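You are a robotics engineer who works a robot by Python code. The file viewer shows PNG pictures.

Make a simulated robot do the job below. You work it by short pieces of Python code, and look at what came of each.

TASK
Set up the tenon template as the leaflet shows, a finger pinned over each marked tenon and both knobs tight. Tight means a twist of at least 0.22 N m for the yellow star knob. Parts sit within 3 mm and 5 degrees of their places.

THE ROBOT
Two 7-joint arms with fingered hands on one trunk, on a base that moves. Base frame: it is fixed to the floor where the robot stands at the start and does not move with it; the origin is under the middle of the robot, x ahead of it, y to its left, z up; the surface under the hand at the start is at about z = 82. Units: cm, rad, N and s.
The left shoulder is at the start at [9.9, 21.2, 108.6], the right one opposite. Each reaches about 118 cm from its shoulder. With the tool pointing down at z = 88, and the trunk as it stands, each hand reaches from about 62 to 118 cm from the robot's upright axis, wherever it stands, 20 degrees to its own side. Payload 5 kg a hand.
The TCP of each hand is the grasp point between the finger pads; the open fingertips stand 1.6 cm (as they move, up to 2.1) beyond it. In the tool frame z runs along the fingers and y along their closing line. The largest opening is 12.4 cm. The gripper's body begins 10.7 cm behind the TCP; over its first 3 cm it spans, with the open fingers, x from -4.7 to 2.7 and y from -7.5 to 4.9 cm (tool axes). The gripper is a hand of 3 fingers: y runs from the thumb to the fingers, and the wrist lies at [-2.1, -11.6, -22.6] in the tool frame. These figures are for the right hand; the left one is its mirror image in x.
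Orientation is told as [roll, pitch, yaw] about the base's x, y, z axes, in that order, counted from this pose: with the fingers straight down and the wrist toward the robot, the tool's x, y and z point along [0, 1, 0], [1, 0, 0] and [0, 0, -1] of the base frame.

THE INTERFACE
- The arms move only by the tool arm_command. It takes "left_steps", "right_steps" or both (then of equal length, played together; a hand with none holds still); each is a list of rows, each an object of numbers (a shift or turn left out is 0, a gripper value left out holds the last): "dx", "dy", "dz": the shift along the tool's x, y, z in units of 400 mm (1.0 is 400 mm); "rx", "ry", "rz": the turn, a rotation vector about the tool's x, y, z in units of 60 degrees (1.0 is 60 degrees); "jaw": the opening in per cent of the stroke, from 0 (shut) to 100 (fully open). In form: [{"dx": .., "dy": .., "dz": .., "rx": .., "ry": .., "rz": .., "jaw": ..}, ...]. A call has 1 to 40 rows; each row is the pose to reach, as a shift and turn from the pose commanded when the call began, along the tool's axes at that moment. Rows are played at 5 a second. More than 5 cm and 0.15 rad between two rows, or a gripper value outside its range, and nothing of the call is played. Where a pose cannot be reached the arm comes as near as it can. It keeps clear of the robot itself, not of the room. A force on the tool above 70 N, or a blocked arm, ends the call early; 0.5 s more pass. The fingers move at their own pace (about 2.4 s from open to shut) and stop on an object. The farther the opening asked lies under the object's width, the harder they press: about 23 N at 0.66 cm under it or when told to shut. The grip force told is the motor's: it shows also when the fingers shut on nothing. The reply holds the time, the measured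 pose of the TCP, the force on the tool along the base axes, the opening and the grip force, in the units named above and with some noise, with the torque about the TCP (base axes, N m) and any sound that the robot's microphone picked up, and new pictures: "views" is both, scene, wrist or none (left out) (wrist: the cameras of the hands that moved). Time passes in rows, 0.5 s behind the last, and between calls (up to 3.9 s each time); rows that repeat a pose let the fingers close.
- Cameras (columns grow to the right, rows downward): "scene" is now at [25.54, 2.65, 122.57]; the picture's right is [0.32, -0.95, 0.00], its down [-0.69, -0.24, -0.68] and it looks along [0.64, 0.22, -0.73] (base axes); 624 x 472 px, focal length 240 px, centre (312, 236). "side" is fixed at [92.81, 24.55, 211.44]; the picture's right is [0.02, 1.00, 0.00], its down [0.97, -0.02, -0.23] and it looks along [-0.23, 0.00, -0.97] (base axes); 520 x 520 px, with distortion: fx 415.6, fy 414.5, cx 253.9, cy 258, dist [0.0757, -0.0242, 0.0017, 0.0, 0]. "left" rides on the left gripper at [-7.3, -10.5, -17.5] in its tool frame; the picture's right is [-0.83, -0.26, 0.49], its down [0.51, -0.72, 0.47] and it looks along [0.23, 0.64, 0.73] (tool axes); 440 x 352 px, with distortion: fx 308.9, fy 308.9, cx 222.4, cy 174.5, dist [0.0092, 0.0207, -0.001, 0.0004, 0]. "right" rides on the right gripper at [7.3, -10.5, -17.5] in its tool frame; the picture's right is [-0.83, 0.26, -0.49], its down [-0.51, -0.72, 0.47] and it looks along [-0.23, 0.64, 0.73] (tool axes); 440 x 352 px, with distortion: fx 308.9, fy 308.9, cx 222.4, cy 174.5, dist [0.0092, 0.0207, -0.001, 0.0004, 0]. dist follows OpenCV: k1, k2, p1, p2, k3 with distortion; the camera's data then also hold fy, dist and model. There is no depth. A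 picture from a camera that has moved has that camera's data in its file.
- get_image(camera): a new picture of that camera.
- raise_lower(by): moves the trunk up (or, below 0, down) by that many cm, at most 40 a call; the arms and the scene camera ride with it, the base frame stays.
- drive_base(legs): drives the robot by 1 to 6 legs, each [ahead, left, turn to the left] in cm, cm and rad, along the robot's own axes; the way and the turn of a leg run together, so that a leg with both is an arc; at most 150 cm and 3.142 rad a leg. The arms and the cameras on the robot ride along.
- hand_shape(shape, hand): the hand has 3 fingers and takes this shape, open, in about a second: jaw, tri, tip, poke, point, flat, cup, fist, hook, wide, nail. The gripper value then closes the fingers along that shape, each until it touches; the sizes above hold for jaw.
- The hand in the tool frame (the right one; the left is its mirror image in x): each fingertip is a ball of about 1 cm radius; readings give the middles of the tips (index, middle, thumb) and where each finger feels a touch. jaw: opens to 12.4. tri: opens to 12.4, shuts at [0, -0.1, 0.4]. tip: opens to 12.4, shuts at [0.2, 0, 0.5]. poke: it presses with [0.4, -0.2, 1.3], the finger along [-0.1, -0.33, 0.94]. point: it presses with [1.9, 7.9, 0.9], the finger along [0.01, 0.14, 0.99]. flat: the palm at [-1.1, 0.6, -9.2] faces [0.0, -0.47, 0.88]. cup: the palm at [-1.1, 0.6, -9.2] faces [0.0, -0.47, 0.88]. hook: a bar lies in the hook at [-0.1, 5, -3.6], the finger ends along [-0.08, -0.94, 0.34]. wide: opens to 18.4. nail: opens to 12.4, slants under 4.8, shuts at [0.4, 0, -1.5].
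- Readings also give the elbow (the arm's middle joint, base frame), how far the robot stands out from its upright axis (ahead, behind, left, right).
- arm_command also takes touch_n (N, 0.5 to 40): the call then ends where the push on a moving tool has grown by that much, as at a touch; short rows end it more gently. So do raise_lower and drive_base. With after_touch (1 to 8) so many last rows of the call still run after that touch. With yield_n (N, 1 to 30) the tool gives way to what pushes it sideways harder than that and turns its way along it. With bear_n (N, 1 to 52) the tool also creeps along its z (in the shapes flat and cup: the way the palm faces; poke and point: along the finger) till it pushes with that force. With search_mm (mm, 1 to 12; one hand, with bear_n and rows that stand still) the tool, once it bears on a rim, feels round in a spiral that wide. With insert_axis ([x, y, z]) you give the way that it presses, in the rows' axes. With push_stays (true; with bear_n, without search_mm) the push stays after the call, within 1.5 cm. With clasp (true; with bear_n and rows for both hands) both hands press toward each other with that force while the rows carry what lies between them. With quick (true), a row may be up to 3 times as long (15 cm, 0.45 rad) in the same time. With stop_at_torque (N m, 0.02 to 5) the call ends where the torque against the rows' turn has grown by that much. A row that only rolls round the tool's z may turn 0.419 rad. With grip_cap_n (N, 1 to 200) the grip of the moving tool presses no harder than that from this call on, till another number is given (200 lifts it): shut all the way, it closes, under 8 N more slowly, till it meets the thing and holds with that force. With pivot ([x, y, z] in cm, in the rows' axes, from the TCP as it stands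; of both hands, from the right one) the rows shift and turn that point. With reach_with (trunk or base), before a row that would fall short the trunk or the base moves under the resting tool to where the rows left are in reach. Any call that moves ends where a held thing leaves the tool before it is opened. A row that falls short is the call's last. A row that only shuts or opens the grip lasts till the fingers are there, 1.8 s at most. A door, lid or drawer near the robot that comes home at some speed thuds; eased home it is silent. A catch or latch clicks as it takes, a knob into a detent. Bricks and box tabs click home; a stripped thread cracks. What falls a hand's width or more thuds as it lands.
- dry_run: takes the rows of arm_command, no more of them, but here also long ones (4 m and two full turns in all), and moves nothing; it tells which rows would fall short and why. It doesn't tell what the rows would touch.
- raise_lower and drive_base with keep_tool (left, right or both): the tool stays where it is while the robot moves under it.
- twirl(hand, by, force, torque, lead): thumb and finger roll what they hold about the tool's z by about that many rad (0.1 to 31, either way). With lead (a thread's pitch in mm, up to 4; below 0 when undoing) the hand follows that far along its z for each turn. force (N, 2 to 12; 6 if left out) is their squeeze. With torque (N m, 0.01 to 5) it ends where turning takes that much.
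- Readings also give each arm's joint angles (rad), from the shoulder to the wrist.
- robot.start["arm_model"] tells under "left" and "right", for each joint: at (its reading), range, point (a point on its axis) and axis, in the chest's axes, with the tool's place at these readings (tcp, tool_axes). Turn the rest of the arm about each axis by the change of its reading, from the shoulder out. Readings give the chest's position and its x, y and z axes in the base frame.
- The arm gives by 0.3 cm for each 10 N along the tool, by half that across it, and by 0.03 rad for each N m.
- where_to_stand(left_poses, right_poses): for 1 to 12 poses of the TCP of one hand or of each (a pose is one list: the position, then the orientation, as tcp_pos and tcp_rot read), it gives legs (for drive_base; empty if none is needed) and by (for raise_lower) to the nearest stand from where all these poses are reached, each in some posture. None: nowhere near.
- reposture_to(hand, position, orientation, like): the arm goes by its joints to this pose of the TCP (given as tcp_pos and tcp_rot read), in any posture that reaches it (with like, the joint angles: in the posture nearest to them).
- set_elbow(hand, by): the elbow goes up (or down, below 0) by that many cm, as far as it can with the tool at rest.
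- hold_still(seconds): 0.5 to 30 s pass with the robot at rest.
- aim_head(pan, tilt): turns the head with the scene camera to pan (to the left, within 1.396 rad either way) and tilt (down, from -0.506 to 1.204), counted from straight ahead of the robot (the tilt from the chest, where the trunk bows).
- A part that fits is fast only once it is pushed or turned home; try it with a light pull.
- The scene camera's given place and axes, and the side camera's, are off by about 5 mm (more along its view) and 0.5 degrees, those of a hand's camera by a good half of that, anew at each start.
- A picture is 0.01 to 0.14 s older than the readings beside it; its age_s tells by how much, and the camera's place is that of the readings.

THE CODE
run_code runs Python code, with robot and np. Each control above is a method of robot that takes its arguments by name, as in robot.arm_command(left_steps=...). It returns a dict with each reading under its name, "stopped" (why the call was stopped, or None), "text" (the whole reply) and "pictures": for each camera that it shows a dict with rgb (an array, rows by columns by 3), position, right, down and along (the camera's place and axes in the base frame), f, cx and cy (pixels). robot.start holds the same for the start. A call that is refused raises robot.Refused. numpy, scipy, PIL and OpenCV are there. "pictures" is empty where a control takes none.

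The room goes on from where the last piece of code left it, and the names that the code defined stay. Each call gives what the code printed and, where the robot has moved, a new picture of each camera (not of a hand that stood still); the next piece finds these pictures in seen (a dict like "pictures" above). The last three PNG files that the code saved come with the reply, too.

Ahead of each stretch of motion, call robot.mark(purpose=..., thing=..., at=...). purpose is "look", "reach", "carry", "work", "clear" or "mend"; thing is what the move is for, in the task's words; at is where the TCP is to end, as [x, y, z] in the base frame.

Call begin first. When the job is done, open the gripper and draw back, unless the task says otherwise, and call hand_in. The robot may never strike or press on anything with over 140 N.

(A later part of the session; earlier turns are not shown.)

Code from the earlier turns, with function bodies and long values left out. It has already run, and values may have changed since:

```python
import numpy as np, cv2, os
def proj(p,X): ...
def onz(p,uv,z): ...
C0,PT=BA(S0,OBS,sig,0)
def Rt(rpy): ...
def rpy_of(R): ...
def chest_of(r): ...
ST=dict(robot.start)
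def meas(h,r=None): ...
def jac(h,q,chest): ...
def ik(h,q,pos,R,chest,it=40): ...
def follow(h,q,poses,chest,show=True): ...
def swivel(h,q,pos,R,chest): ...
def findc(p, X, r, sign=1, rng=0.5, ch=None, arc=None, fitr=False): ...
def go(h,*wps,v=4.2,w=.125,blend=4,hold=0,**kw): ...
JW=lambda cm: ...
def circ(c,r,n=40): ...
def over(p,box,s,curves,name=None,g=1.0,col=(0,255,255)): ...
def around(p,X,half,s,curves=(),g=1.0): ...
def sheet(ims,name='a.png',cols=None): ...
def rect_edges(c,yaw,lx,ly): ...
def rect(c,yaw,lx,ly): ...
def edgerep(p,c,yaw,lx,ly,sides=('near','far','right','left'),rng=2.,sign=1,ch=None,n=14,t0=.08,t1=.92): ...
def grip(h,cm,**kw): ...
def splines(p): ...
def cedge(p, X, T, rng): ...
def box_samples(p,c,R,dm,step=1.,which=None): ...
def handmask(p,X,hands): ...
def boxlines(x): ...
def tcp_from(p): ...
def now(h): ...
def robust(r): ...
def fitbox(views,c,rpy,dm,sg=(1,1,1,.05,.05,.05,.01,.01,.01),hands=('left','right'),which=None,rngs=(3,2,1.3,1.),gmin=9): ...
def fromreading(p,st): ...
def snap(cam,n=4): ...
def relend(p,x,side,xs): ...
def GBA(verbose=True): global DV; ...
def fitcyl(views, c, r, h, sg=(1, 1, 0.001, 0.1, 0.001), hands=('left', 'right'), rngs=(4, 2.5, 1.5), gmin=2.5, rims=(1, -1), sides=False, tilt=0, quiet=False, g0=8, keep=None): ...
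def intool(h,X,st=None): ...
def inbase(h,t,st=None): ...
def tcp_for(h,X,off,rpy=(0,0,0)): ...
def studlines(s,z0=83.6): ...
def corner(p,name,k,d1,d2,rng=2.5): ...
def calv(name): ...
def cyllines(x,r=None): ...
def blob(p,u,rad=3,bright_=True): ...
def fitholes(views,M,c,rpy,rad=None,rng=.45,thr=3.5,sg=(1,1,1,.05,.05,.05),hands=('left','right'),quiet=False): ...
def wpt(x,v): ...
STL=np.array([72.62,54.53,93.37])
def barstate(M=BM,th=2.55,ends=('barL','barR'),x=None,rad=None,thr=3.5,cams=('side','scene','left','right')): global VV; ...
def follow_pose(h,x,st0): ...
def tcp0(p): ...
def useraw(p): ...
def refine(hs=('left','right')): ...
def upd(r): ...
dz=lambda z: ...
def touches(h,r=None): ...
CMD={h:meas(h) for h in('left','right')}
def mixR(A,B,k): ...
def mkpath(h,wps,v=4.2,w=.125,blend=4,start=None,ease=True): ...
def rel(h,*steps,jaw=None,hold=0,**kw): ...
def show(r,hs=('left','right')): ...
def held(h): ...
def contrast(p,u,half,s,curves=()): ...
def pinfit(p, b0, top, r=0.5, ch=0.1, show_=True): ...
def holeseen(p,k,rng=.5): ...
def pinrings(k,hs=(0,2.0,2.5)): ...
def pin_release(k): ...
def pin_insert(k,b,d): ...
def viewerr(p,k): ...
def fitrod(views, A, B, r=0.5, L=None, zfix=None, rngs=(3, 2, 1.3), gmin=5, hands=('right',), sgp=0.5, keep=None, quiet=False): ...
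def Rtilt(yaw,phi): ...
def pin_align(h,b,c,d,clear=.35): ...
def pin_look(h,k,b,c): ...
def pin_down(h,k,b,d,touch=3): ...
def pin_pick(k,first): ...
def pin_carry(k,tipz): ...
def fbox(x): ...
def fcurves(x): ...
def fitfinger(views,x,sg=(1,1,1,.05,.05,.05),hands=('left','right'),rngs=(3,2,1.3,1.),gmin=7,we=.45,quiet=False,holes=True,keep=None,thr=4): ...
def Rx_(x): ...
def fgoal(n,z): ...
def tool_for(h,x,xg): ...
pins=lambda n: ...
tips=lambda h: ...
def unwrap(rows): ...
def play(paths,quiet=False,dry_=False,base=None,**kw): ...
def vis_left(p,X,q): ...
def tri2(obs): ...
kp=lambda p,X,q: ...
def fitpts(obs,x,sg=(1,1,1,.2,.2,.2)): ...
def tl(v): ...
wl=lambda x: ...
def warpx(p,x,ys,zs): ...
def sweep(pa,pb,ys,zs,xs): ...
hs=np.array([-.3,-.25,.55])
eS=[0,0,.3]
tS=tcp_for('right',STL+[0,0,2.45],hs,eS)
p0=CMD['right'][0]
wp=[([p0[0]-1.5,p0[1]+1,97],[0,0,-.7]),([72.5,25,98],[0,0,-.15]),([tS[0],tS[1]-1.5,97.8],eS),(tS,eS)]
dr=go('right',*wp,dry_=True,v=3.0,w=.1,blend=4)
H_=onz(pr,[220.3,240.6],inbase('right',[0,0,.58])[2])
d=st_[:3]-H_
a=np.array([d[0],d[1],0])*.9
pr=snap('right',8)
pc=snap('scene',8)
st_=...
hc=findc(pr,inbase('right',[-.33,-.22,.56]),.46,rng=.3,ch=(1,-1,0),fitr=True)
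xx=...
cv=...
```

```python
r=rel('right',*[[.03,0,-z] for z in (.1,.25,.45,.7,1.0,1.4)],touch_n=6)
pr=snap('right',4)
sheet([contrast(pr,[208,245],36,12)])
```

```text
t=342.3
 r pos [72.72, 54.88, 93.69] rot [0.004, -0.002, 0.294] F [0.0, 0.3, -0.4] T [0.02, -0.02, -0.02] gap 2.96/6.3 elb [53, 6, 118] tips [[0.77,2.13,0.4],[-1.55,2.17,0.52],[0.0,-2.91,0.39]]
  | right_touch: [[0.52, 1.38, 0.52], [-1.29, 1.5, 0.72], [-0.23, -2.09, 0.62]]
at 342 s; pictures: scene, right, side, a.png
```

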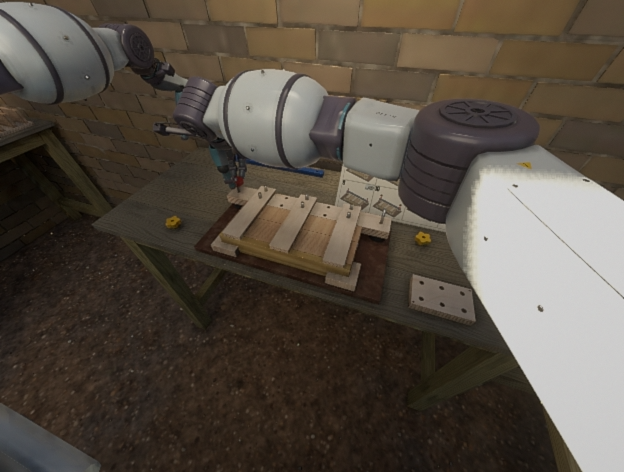

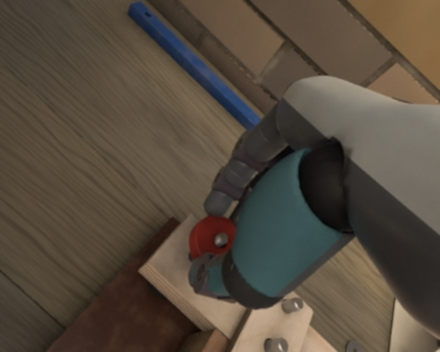

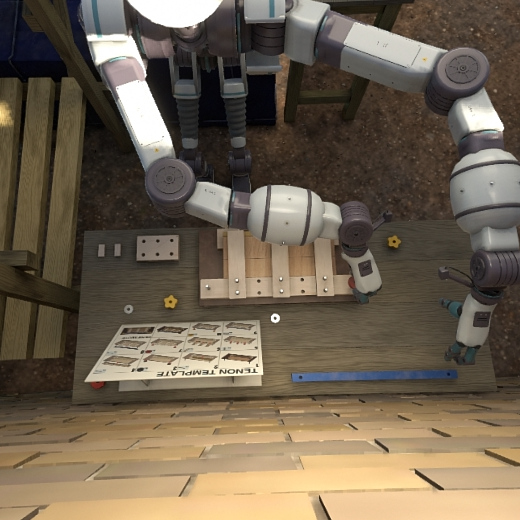

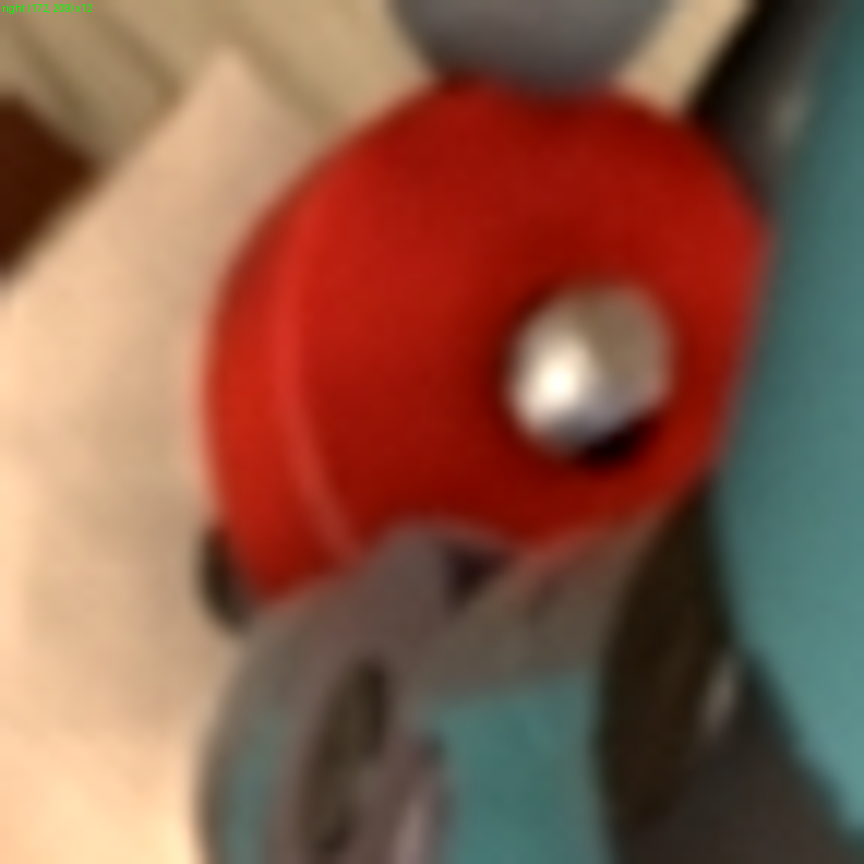

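```python
r=rel('right',*[[0,0,-z] for z in (.6,1.4,2.1,2.6,2.9,3.15,3.35,3.55)],touch_n=5)
pr=snap('right',5)
sheet([over(pr,(100,170,330,352),5,[])])
rB=fitcyl([pc if False else calv('scene0')|{'f32':calv('scene0')['rgb'].astype(np.float32),'st':dict(ST)},snap('side',6)],[98.6,-21.35,83.0],1.97,1.1,sg=(1,1,.02,.02,.02),hands=(),keep=lambda p,X:(X[:,0]>98.8) if p['cam']=='side' else X[:,0]>0)
ch=chest_of(ST)
q=follow('right',ST['right_joint angles'],[[72.7,54.9,98,0,0,.3],[74,10,100,0,0,0],[77,-21,99,0,0,-.1],[94.3,-20.6,94,0,0,-.1],[94.3,-20.6,83.5,0,0,-.1]],ch)
def postclear(P):
    e,w_=P[3],P[5]; m=99
    for t,rr in((0,6.5),(.2,5.5),(.45,7),(.55,8),(.65,8),(.75,7),(.9,4.5),(1,5.5)):
        c_=e+(w_-e)*t; dd=np.hypot(max(67.3-c_[0],0,c_[0]-74),max(c_[1]+39.6,0))-rr
        d2=np.linalg.norm([max(63-c_[0],0,c_[0]-67.3),max(c_[1]+35.5,0),max(c_[2]-100.7,0)])-rr; m=min(m,dd,d2)
    return m
for qq,P in swivel('right',q,[94.3,-20.6,83.5],Rt([0,0,-.1]),ch)[::3]: print(qq.round(2),P[3].round(0),round(postclear(P),1))
```

```text
t=344.9 STOP: stopped in row 8 (right hand): the force on the tool changed by as muc
 r pos [72.73, 54.97, 90.42] rot [0.004, -0.0, 0.295] F [-0.3, -0.1, 2.1] T [-0.02, 0.08, -0.03] gap 2.97/9.3 elb [53, 6, 117] tips [[0.78,2.08,0.52],[-1.55,2.17,0.52],[0.11,-2.89,0.43]]
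  | right_touch: [[0.62, 1.43, 0.53], [-1.35, 1.46, 0.59], [-0.11, -2.1, 0.65]]
cyl [ 98.3  -21.33  83.01] r 1.965 h 1.10 tilt [-0.0, -0.0] [(59, 0.25), (24, 0.18)]
r [72.7 54.9 98.   0.   0.   0.3] err 0.0 q [ 2.15 -0.28 -1.58  1.16 -2.13  1.31 -1.92] elb [ 53.   6. 121.] wr [ 62.  49. 121.]
r [ 74.  10. 100.   0.   0.   0.] err 0.0 q [ 2.19  0.59 -1.59  1.95 -2.13  1.44 -1.74] elb [ 50. -35. 122.] wr [ 62.   8. 123.]
r [ 77.  -21.   99.    0.    0.   -0.1] err 0.0 q [ 2.18  1.11 -1.6   1.93 -2.07  1.22 -2.13] elb [ 33. -52. 120.] wr [ 65. -22. 122.]
r [ 94.3 -20.6  94.    0.    0.   -0.1] err 0.0 q [ 2.1   0.81 -1.61  1.39 -2.02  1.05 -2.32] elb [ 44. -43. 118.] wr [ 83. -22. 117.]
r [ 94.3 -20.6  83.5   0.    0.   -0.1] err 0.0 q [ 1.98  0.79 -1.65  1.35 -2.11  0.92 -2.26] elb [ 44. -42. 114.] wr [ 83. -22. 106.]
[ 2.46  0.57 -2.53  1.35 -1.75  0.49 -2.02] [ 48. -35. 130.] 4.0
[ 2.34  0.68 -2.27  1.35 -1.87  0.64 -2.08] [ 47. -39. 126.] 2.4
[ 2.2   0.75 -2.01  1.35 -1.98  0.77 -2.16] [ 45. -41. 121.] 1.5
[ 2.04  0.78 -1.74  1.35 -2.08  0.88 -2.24] [ 44. -42. 116.] 1.1
[ 1.87  0.79 -1.47  1.35 -2.18  0.99 -2.32] [ 44. -42. 111.] 0.9
[ 1.71  0.76 -1.2   1.35 -2.28  1.09 -2.41] [ 43. -41. 106.] -0.7
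[ 1.57  0.7  -0.93  1.35 -2.4   1.19 -2.51] [ 42. -39. 101.] -1.4
[ 1.44  0.6  -0.68  1.35 -2.53  1.28 -2.63] [ 42. -36.  96.] -0.5
[ 1.35  0.48 -0.44  1.35 -2.68  1.36 -2.77] [ 42. -31.  92.] 1.5
[ 1.3   0.33 -0.21  1.35 -2.85  1.42 -2.93] [ 42. -26.  88.] 4.1
at 345 s; pictures: scene, right, side, a.png
```

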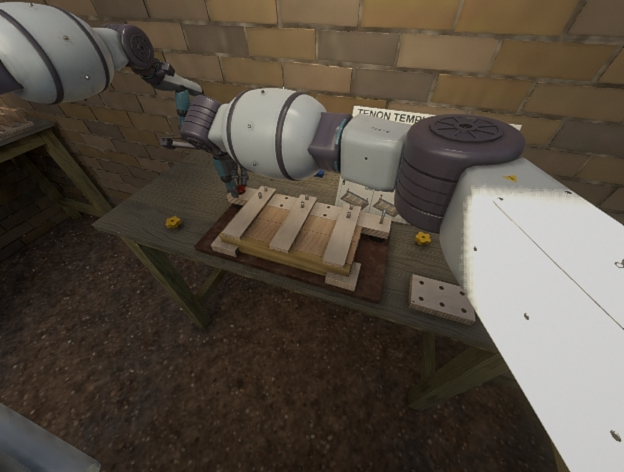

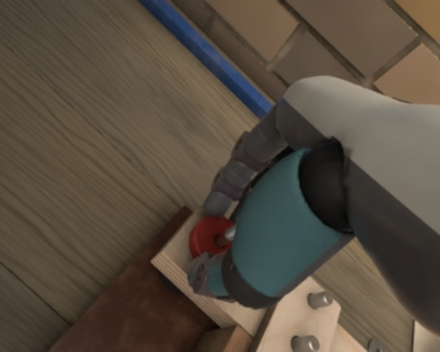

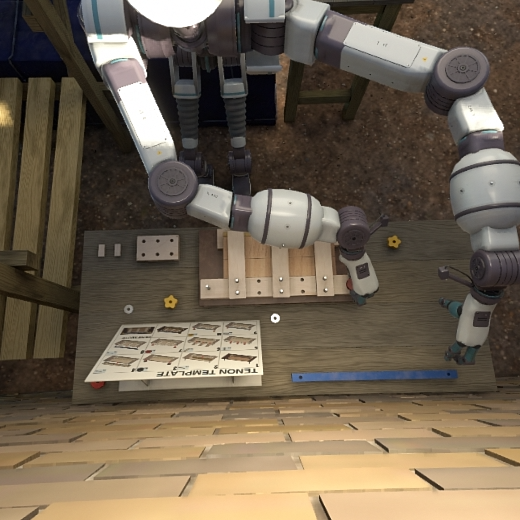

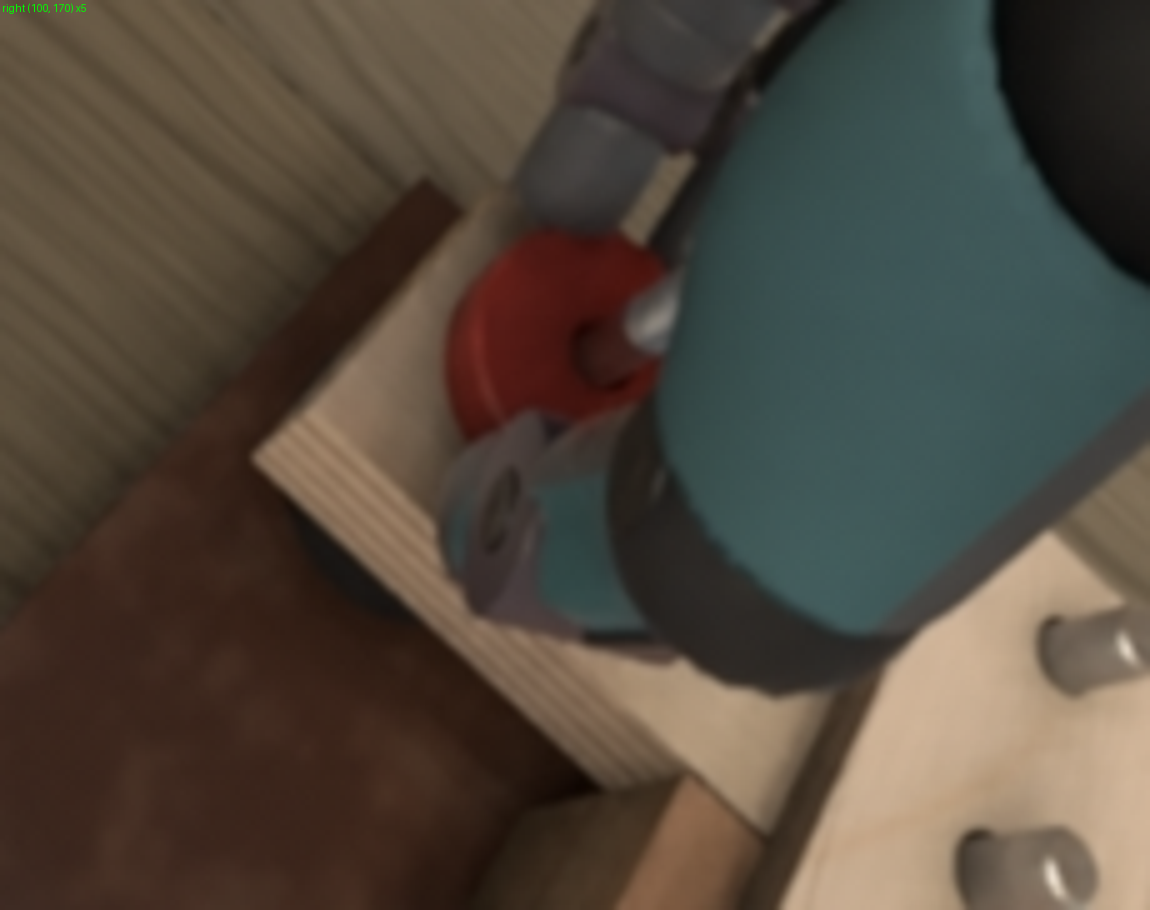

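```python
pos,R=CMD['right']; e0=rpy_of(R)
robot.mark(purpose='clear',thing='red spacer',at=[72.7,55,97.5])
r=play({'right':[(pos+[0,0,.05],R,JW(5.2))]},quiet=True)
wp=[([pos[0],pos[1],97.5],e0),([74,8,100],[0,0,0]),([78,-21,98.5],[0,0,-.1],JW(12.4)),([84,-20.8,96],[0,0,-.1])]
dr=go('right',*wp,dry_=True); print(dr)
if dr.startswith('every'):
    robot.mark(purpose='reach',thing='red spacer',at=[94.2,-20.6,83.6])
    r=go('right',*wp)
    ps=snap('side',5); pc=snap('scene',5); pr=snap('right',4)
    post=[np.array([[x,y,z] for z in(60,100,140,170)]) for x in(67.3,74) for y in(-39.6,)]+[np.array([[67.3,-39.6,z],[74,-39.6,z]]) for z in(82,100,110,120)]
    ch=chest_of(ST); P=jac('right',np.array(ST['right_joint angles']),ch)[2]; print(P[3],P[5],postclear(P))
    arm=[np.array([P[3],P[5]])]
    sheet([over(ps,(0,100,220,420),4,post+arm),over(pc,(404,60,624,380),4,post+arm)])
    over(pr,(0,0,440,352),2.5,post+[circ(rB[:3],2)],'b.png')
```

```text
every row is in reach
t=351.5
 r pos [84.33, -20.88, 96.44] rot [-0.002, 0.002, -0.094] F [0.3, 0.2, 0.0] T [0.01, 0.0, -0.02] gap 11.75/0.0 elb [38, -49, 118] tips [[0.98,7.1,0.41],[-1.6,7.16,0.5],[-0.1,-7.15,0.19]]
[ 37.4  -48.72 118.45] [ 72.67 -21.9  119.02] 2.8514415379379177
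at 359 s; pictures: scene, right, side, a.png, b.png
```

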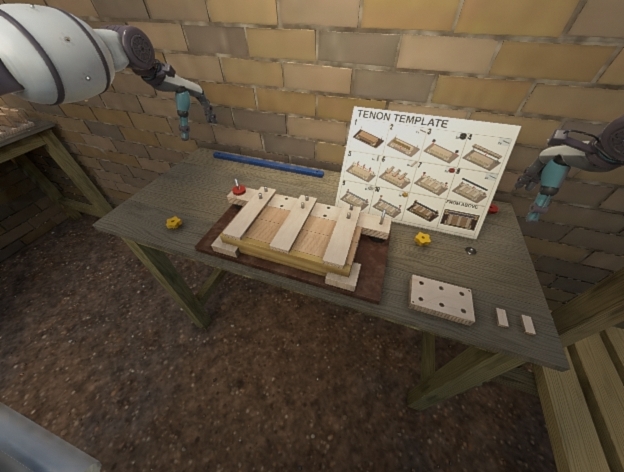

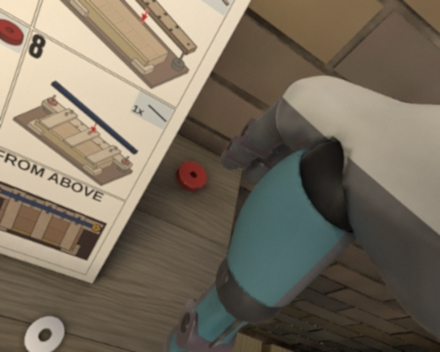

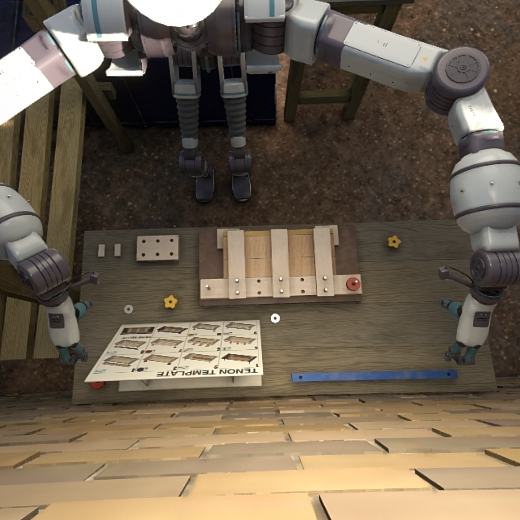

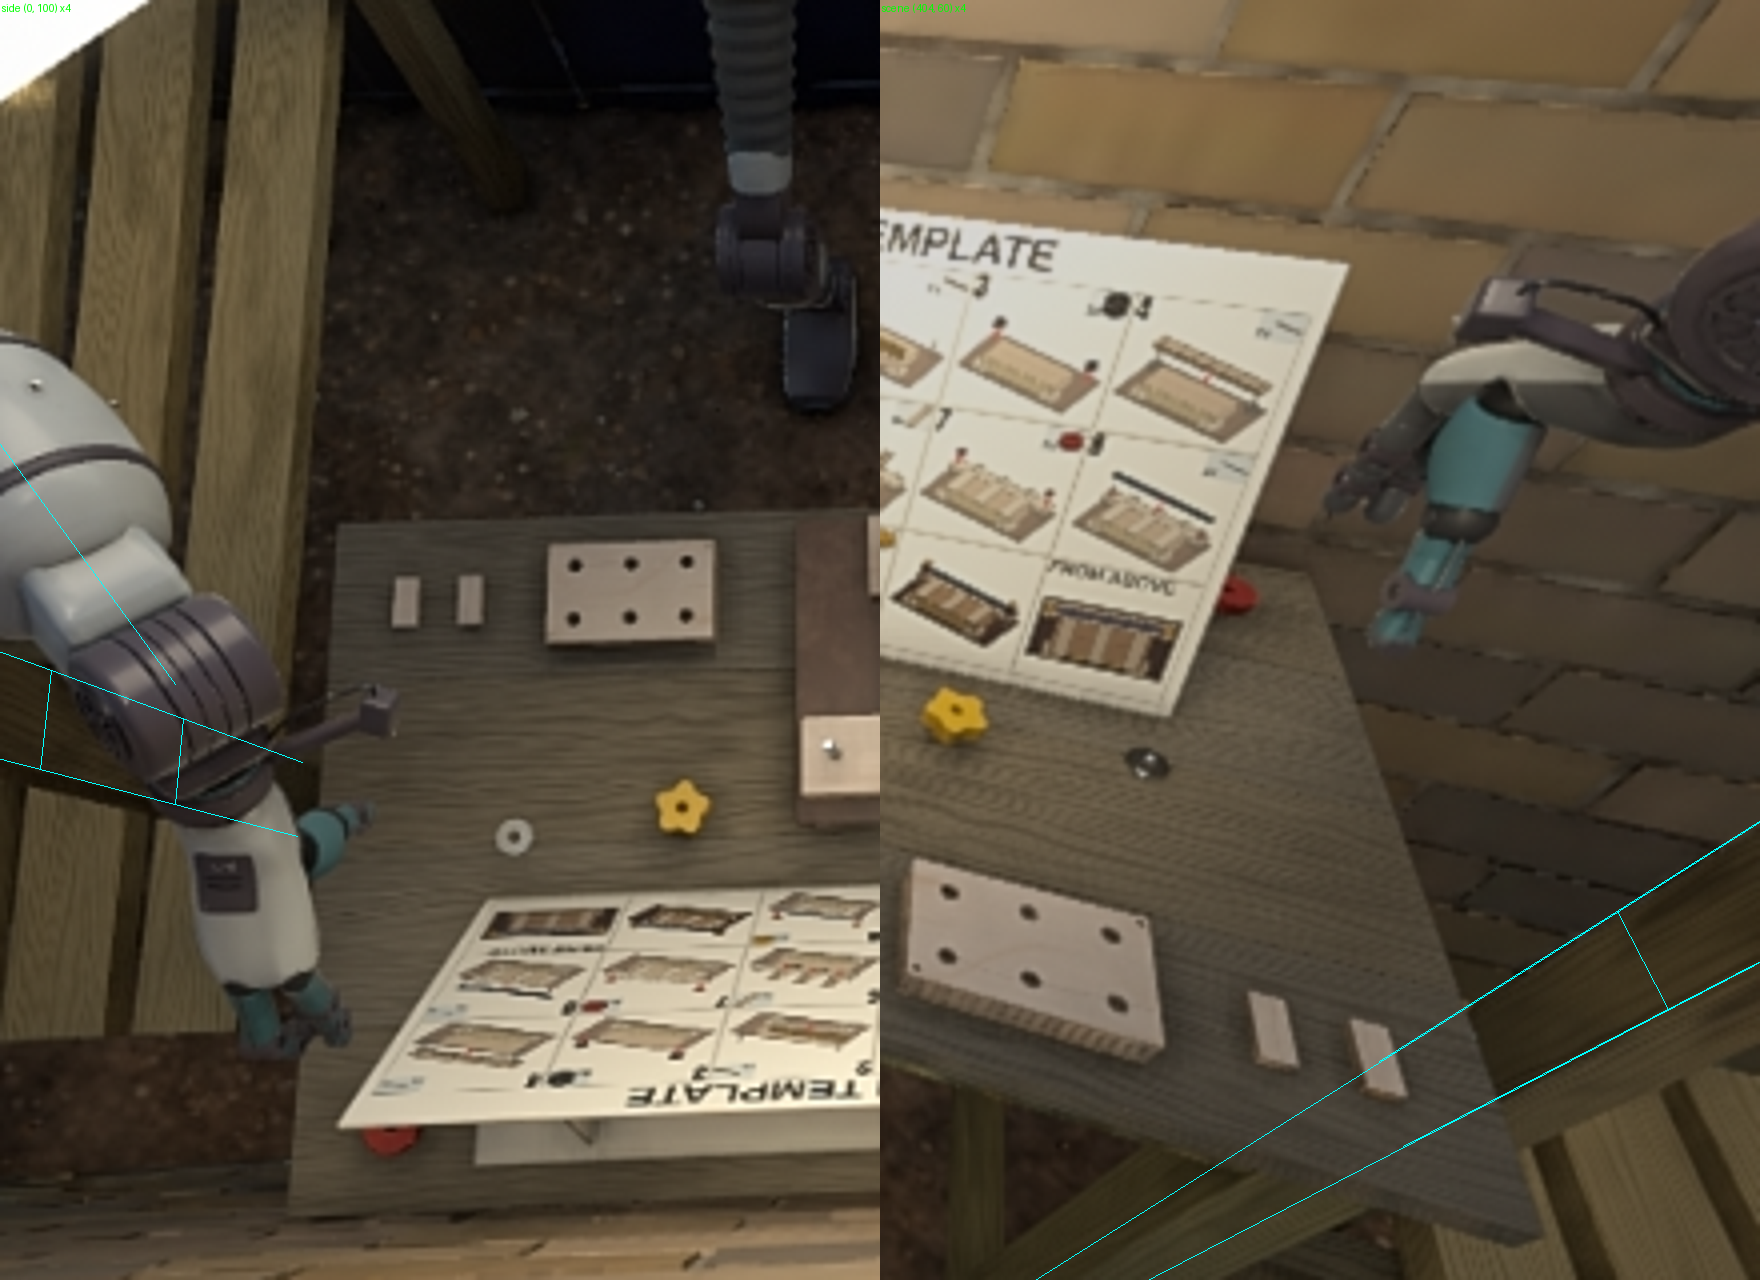

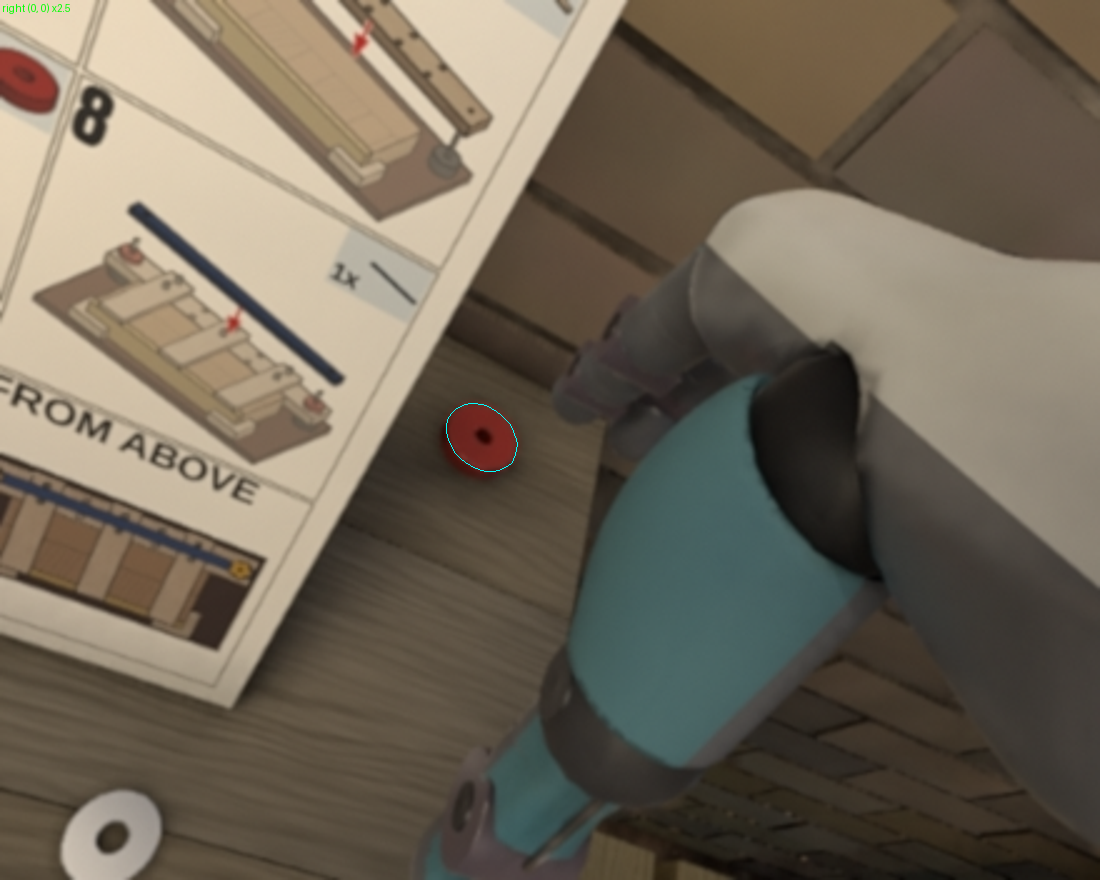

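```python
xx=fitcyl([pr],rB[:3],1.97,1.1,sg=(1,1,.02,.02,.02),hands=()); hc=findc(pr,xx[:3],.45,rng=.4,ch=(1,0,0)); print(hc[0])
pos,R=meas('right'); q0=np.array(ST['right_joint angles'])
for qq,P in swivel('right',q0,pos,R,ch)[::2]:
    if P[3][2]<117: continue
    q=qq.copy(); m=99
    for tgt in np.r_[np.linspace(pos,[94,-20.6,88],8),np.linspace([94,-20.6,88],[94,-20.6,83.5],3)]:
        q,e,P2=ik('right',q,tgt,R,ch); m=min(m,postclear(P2))
    print(P[3].round(0),'->',P2[3].round(0),q.round(2),round(m,1))
```

```text
cyl [ 98.37 -21.36  83.01] r 1.971 h 1.09 tilt [-0.0, -0.0] [(64, 0.24)]
[ 98.36 -21.38  83.01]
[ 38. -43. 138.] -> [ 47. -36. 129.] [ 2.42  0.61 -2.46  1.36 -1.79  0.53 -2.03] 2.9
[ 38. -45. 134.] -> [ 47. -38. 126.] [ 2.36  0.67 -2.31  1.36 -1.86  0.62 -2.07] 2.1
[ 38. -47. 130.] -> [ 46. -40. 124.] [ 2.28  0.71 -2.16  1.36 -1.92  0.69 -2.12] 1.5
[ 38. -48. 127.] -> [ 45. -41. 121.] [ 2.19  0.75 -2.    1.36 -1.98  0.77 -2.16] 1.1
[ 37. -48. 123.] -> [ 45. -42. 118.] [ 2.09  0.78 -1.84  1.36 -2.05  0.84 -2.21] 0.8
[ 37. -49. 120.] -> [ 44. -42. 115.] [ 1.99  0.79 -1.67  1.36 -2.11  0.91 -2.26] 0.8
at 359 s; pictures: none, as the robot has not moved
```

```python
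r=upd(robot.set_elbow(hand='right',by=20)); show(r,('right',)); CMD['right']=meas('right')
def armP(h='right'): return jac(h,np.array(ST[h+'_joint angles']),chest_of(ST))[2]
print(ST['right_joint angles'],postclear(armP()))
eB=[0,0,-.1]; tB=tcp_for('right',[98.36,-21.37,83.6],[-.35,4.25,0],eB); print(tB)
if ST['right_elbow'][2]>133:
    r=go('right',([tB[0]-3,tB[1],92],eB),([tB[0]-.6,tB[1],87.5],eB),v=2.5,blend=2,hold=1)
    print(ST['right_joint angles'],postclear(armP()))
    ps=snap('side',4); pc=snap('scene',4); pr=snap('right',4)
    hc=findc(pr,[98.36,-21.37,83.0],.45,rng=.6,ch=(1,0,0)); print(hc[0],intool('right',hc[0]))
    P=armP(); arm=[np.array([P[3],P[5]])]
    sheet([over(ps,(0,100,220,420),4,post+arm),over(pc,(404,60,624,380),4,post+arm)])
    over(pr,(0,0,440,352),2.5,[circ(hc[0],2),wl(104.2)]+tips('right'),'b.png')
```

```text
t=363.3
 r pos [84.3, -20.85, 96.43] rot [-0.001, 0.002, -0.094] F [-0.2, 0.4, -0.4] T [0.03, -0.02, 0.01] gap 11.75/0.1 elb [39, -42, 138] tips [[0.98,7.1,0.41],[-1.6,7.16,0.5],[-0.1,-7.15,0.19]]
[2.756, 0.766, -2.524, 1.721, -1.812, 0.688, -1.979] 4.448638623856571
[ 94.17 -20.6   83.6 ]
t=366.6
 r pos [93.64, -20.64, 87.35] rot [0.001, -0.001, -0.103] F [0.1, 0.0, -0.2] T [-0.01, 0.04, -0.01] gap 11.75/0.0 elb [45, -40, 126] tips [[0.98,7.1,0.41],[-1.6,7.16,0.5],[-0.1,-7.15,0.19]]
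[2.346, 0.735, -2.162, 1.4, -1.89, 0.738, -2.129] 1.6698445480163056
[ 98.46 -21.42  83.  ] [-0.29  4.87  4.35]
at 373 s; pictures: scene, right, side, a.png, b.png
```

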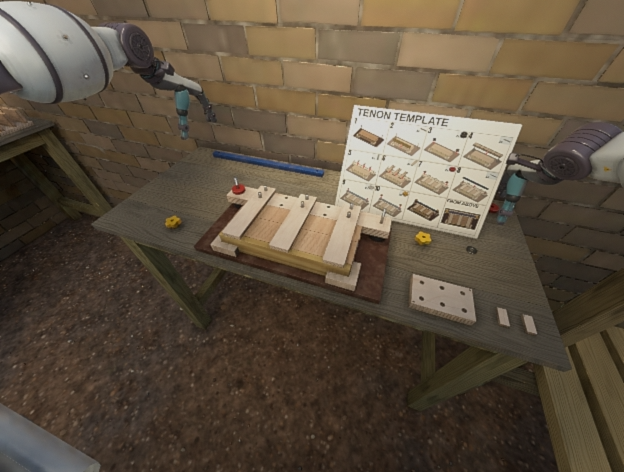

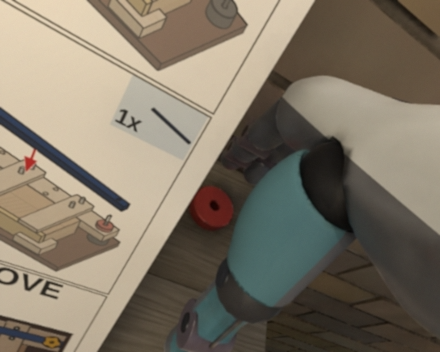

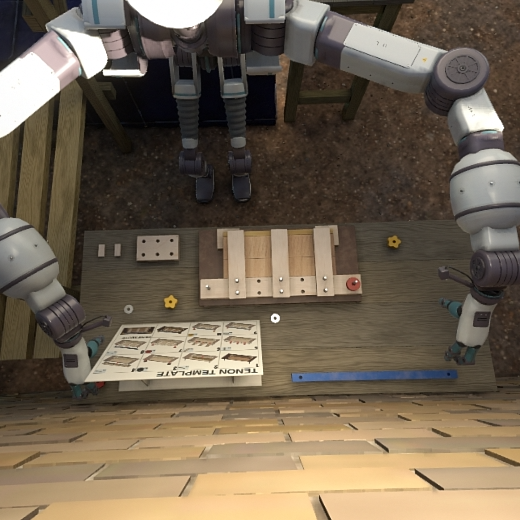

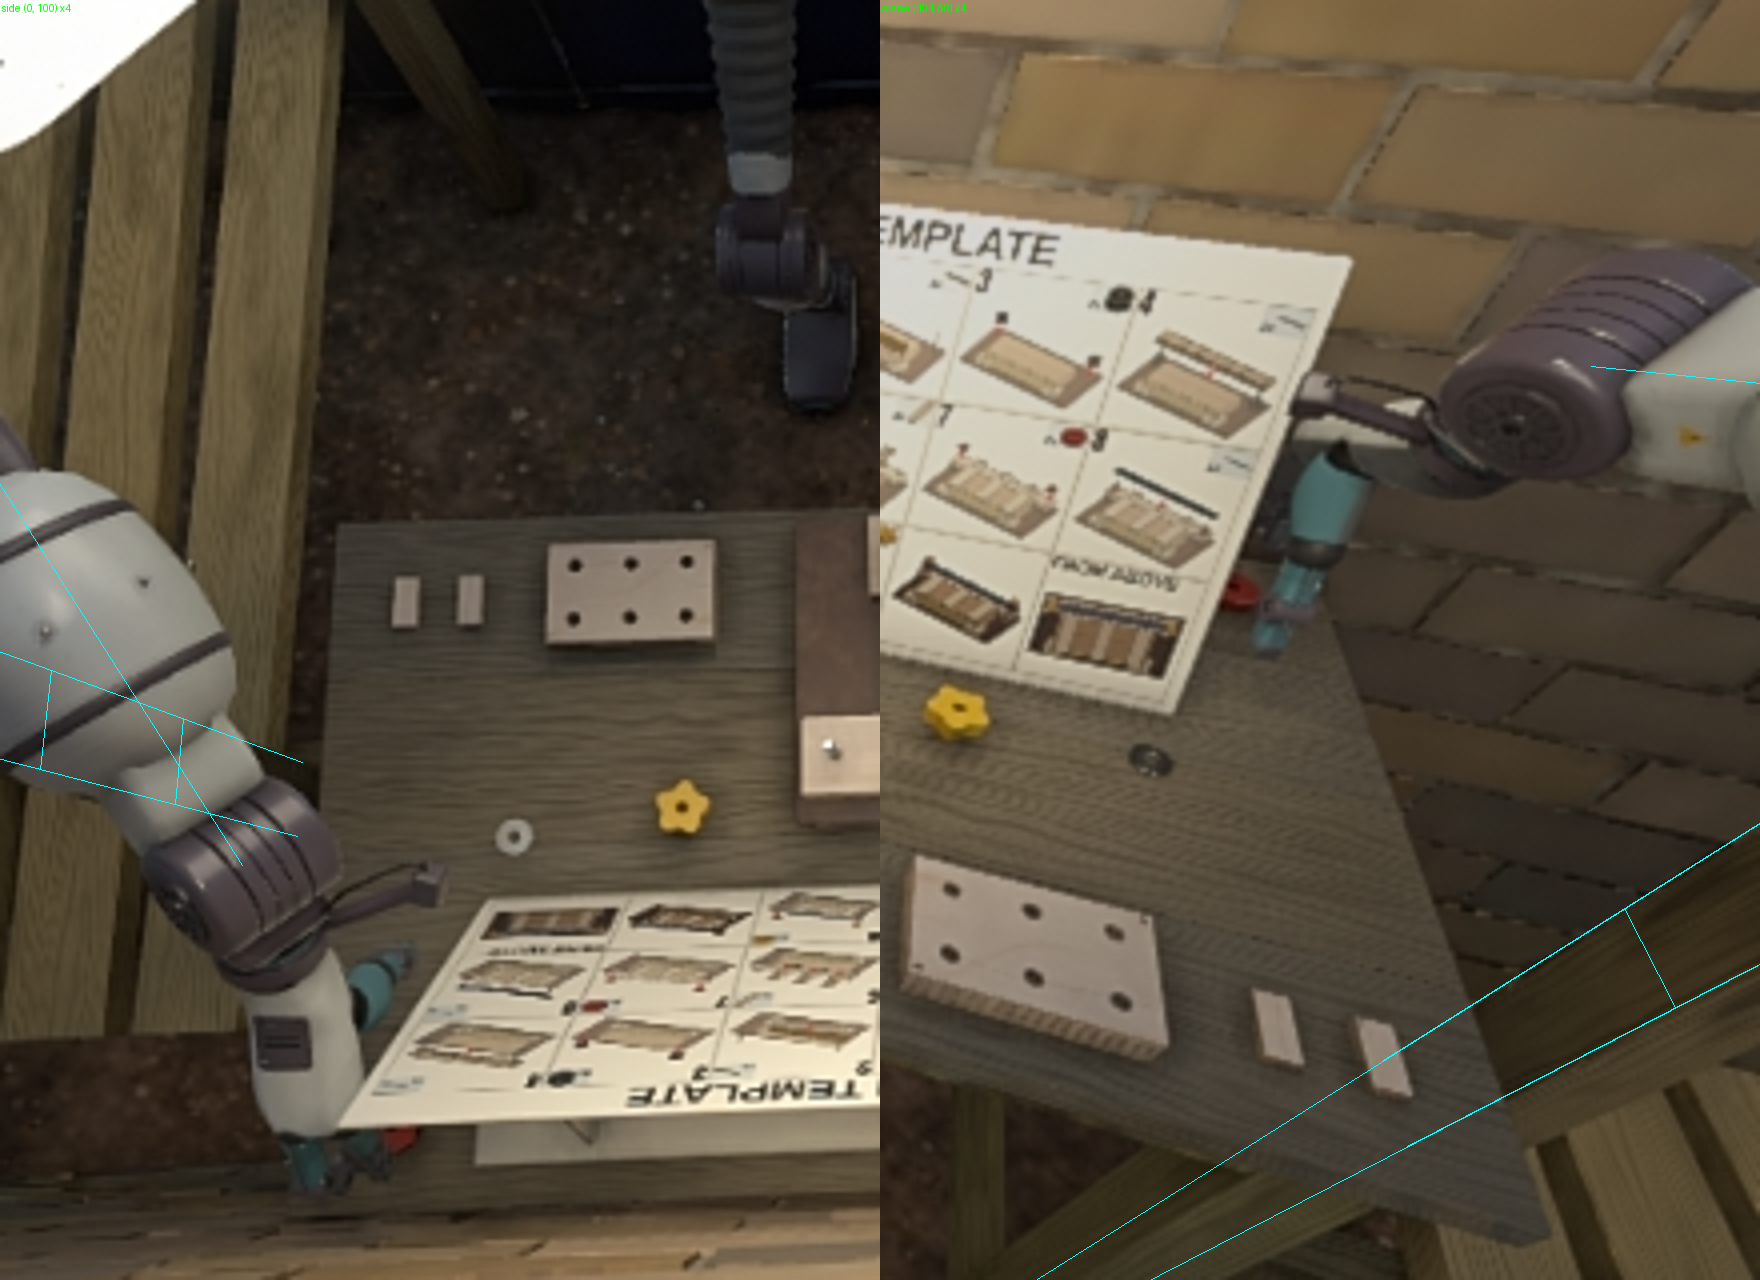

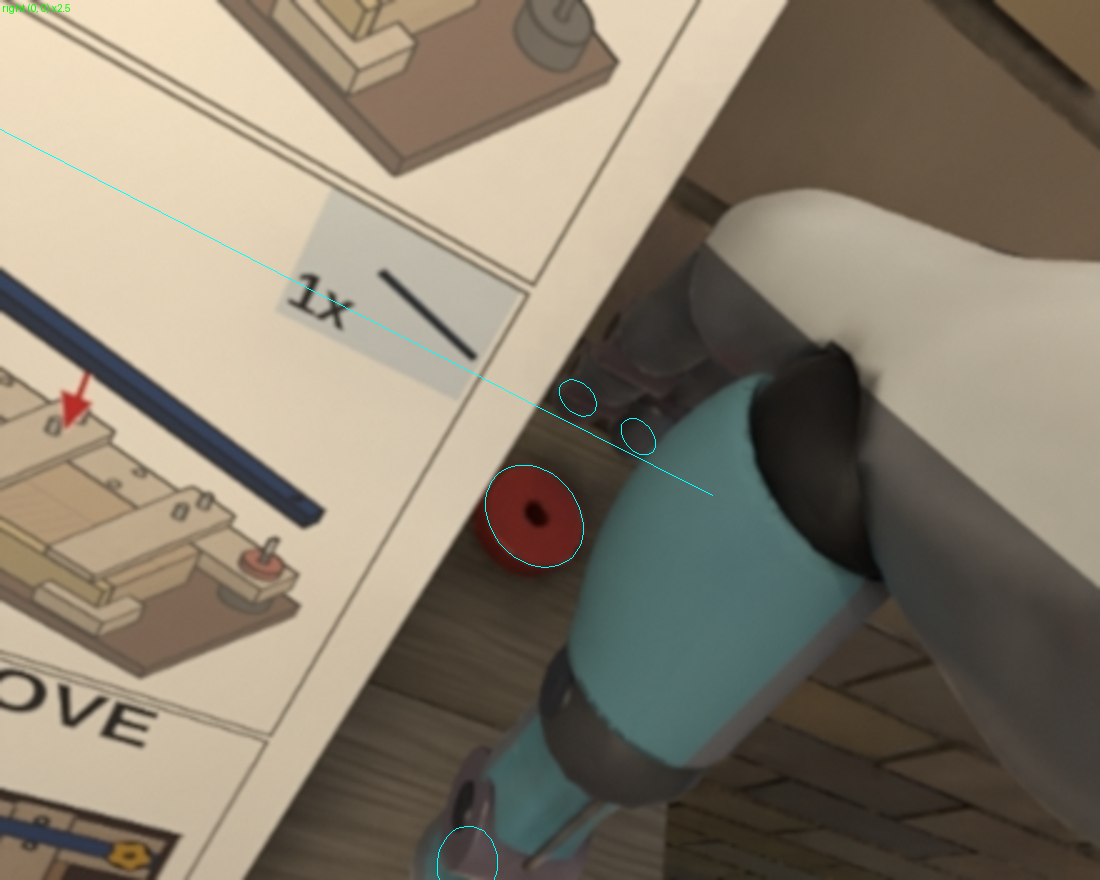

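```python
R=meas('right')[1]; a=R@np.array([0.03,.62,0])
r=rel('right',*[a*k+[0,0,-z] for k,z in ((.5,.5),(.9,1.1),(1,1.7),(1,2.3),(1,2.8),(1,3.15),(1,3.35))],touch_n=4)
print(postclear(armP()))
if not r['stopped']:
    r=rel('right',(0,0,0),jaw=JW(4.7))
pr=snap('right',3)
over(pr,(0,0,440,352),2.5,tips('right'),'b.png')
```

```text
t=377.2
 r pos [94.15, -20.57, 84.04] rot [0.001, -0.0, -0.103] F [-0.1, 0.1, 0.3] T [0.01, 0.0, -0.01] gap 11.75/0.0 elb [46, -40, 124] tips [[0.98,7.1,0.41],[-1.6,7.16,0.5],[-0.1,-7.15,0.19]]
1.8907958897801738
t=380.7
 r pos [94.15, -20.57, 84.04] rot [0.001, -0.0, -0.103] F [-0.3, -0.1, -0.7] T [0.02, -0.02, -0.01] gap 4.68/0.1 elb [46, -40, 124] tips [[0.97,3.37,0.46],[-1.65,3.27,0.49],[-0.02,-3.37,0.44]]
  | right_mean force: [0.31, 0.02, 0.03]
at 381 s; pictures: scene, right, side, b.png
```

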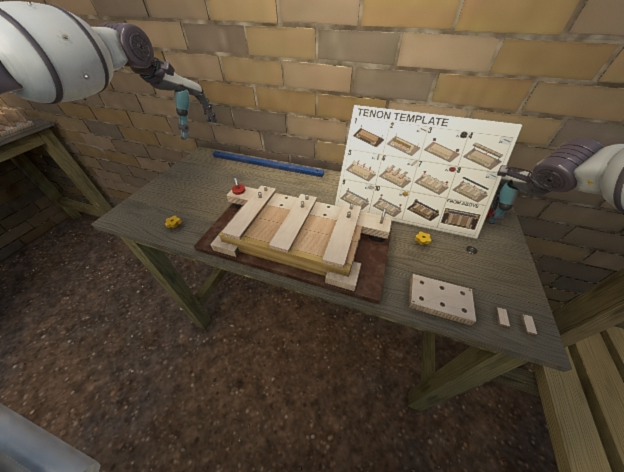

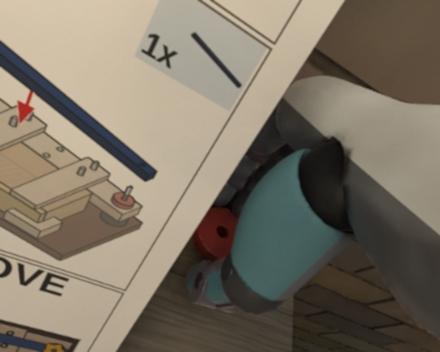

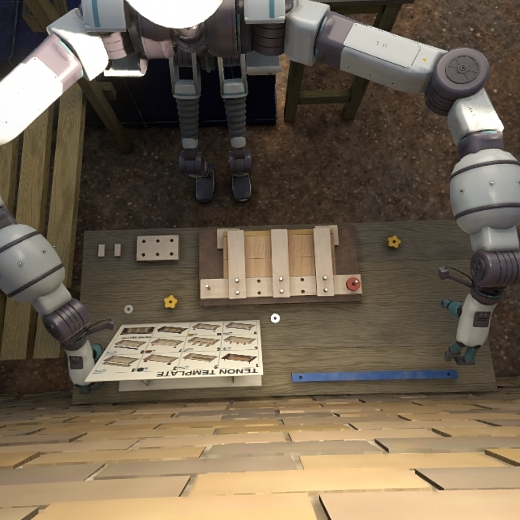

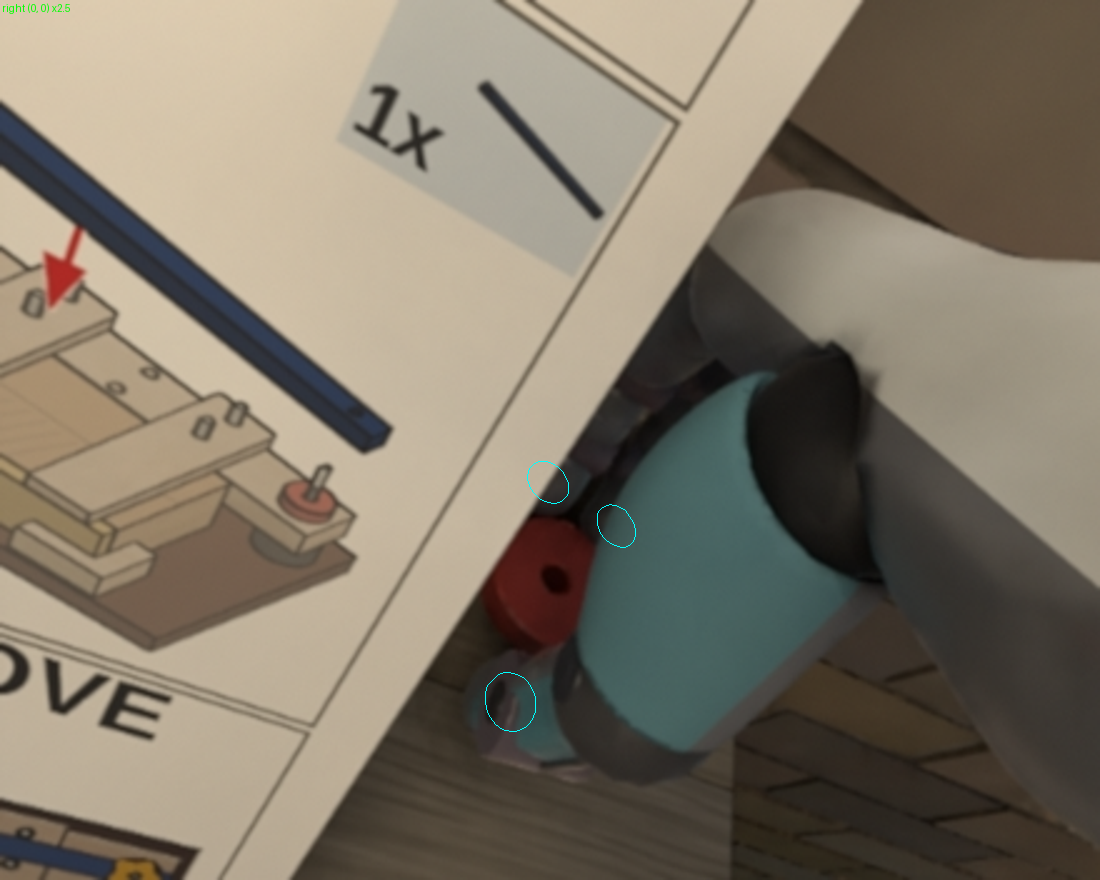

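```python
r=rel('right',*[(0,0,-z) for z in (.2,.4,.6,.8)],touch_n=3.5)
r=rel('right',(0,0,-.15),jaw=0,hold=7,grip_cap_n=9)
robot.mark(purpose='carry',thing='red spacer',at=[73.1,11.9,90.5])
r=rel('right',(0,0,.5),(-.3,0,1.3),(-1,0,2.2))
pr=snap('right',4)
hc=findc(pr,inbase('right',hs),.45,rng=.4,ch=(1,0,0)); print(hc[1],intool('right',hc[0]))
sheet([over(pr,(160,190,270,300),8,[])])
```

```text
t=382.1 STOP: stopped in row 4 (right hand): the force on the tool changed by as muc
 r pos [94.08, -20.58, 83.73] rot [0.002, -0.0, -0.104] F [0.2, -0.8, 0.1] T [-0.03, 0.02, 0.03] gap 4.72/0.0 elb [46, -40, 123] tips [[0.83,3.26,0.44],[-1.65,3.27,0.49],[-0.01,-3.48,0.32]]
  | right_touch: [[1.44, 3.4, 1.61], -, -]
t=383.8
 r pos [94.1, -20.48, 83.71] rot [0.002, 0.002, -0.103] F [-1.2, 0.0, 3.8] T [0.04, 0.14, -0.03] gap 3.04/9.1 elb [46, -40, 123] tips [[0.9,2.29,0.48],[-1.66,2.35,0.53],[0.01,-2.86,0.41]]
  | right_mean force: [-0.94, -0.07, 4.36] | right_touch: [[0.67, 1.73, 0.53], [-1.29, 1.54, 0.54], [-0.12, -2.39, 0.85]]
t=385.1 STOP: stopped in row 3 (right hand): the held thing left the tool; the comma
 r pos [93.37, -20.42, 85.48] rot [0.002, -0.0, -0.103] F [-0.3, -0.4, -1.0] T [-0.02, 0.07, 0.01] gap 1.51/0.1 elb [45, -41, 125] tips [[0.91,1.71,0.5],[-1.58,1.49,0.49],[-0.01,-1.98,0.4]]
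[216.32 236.85] [ 0.02 -0.12  0.55]
at 385 s; pictures: scene, right, side, a.png
```

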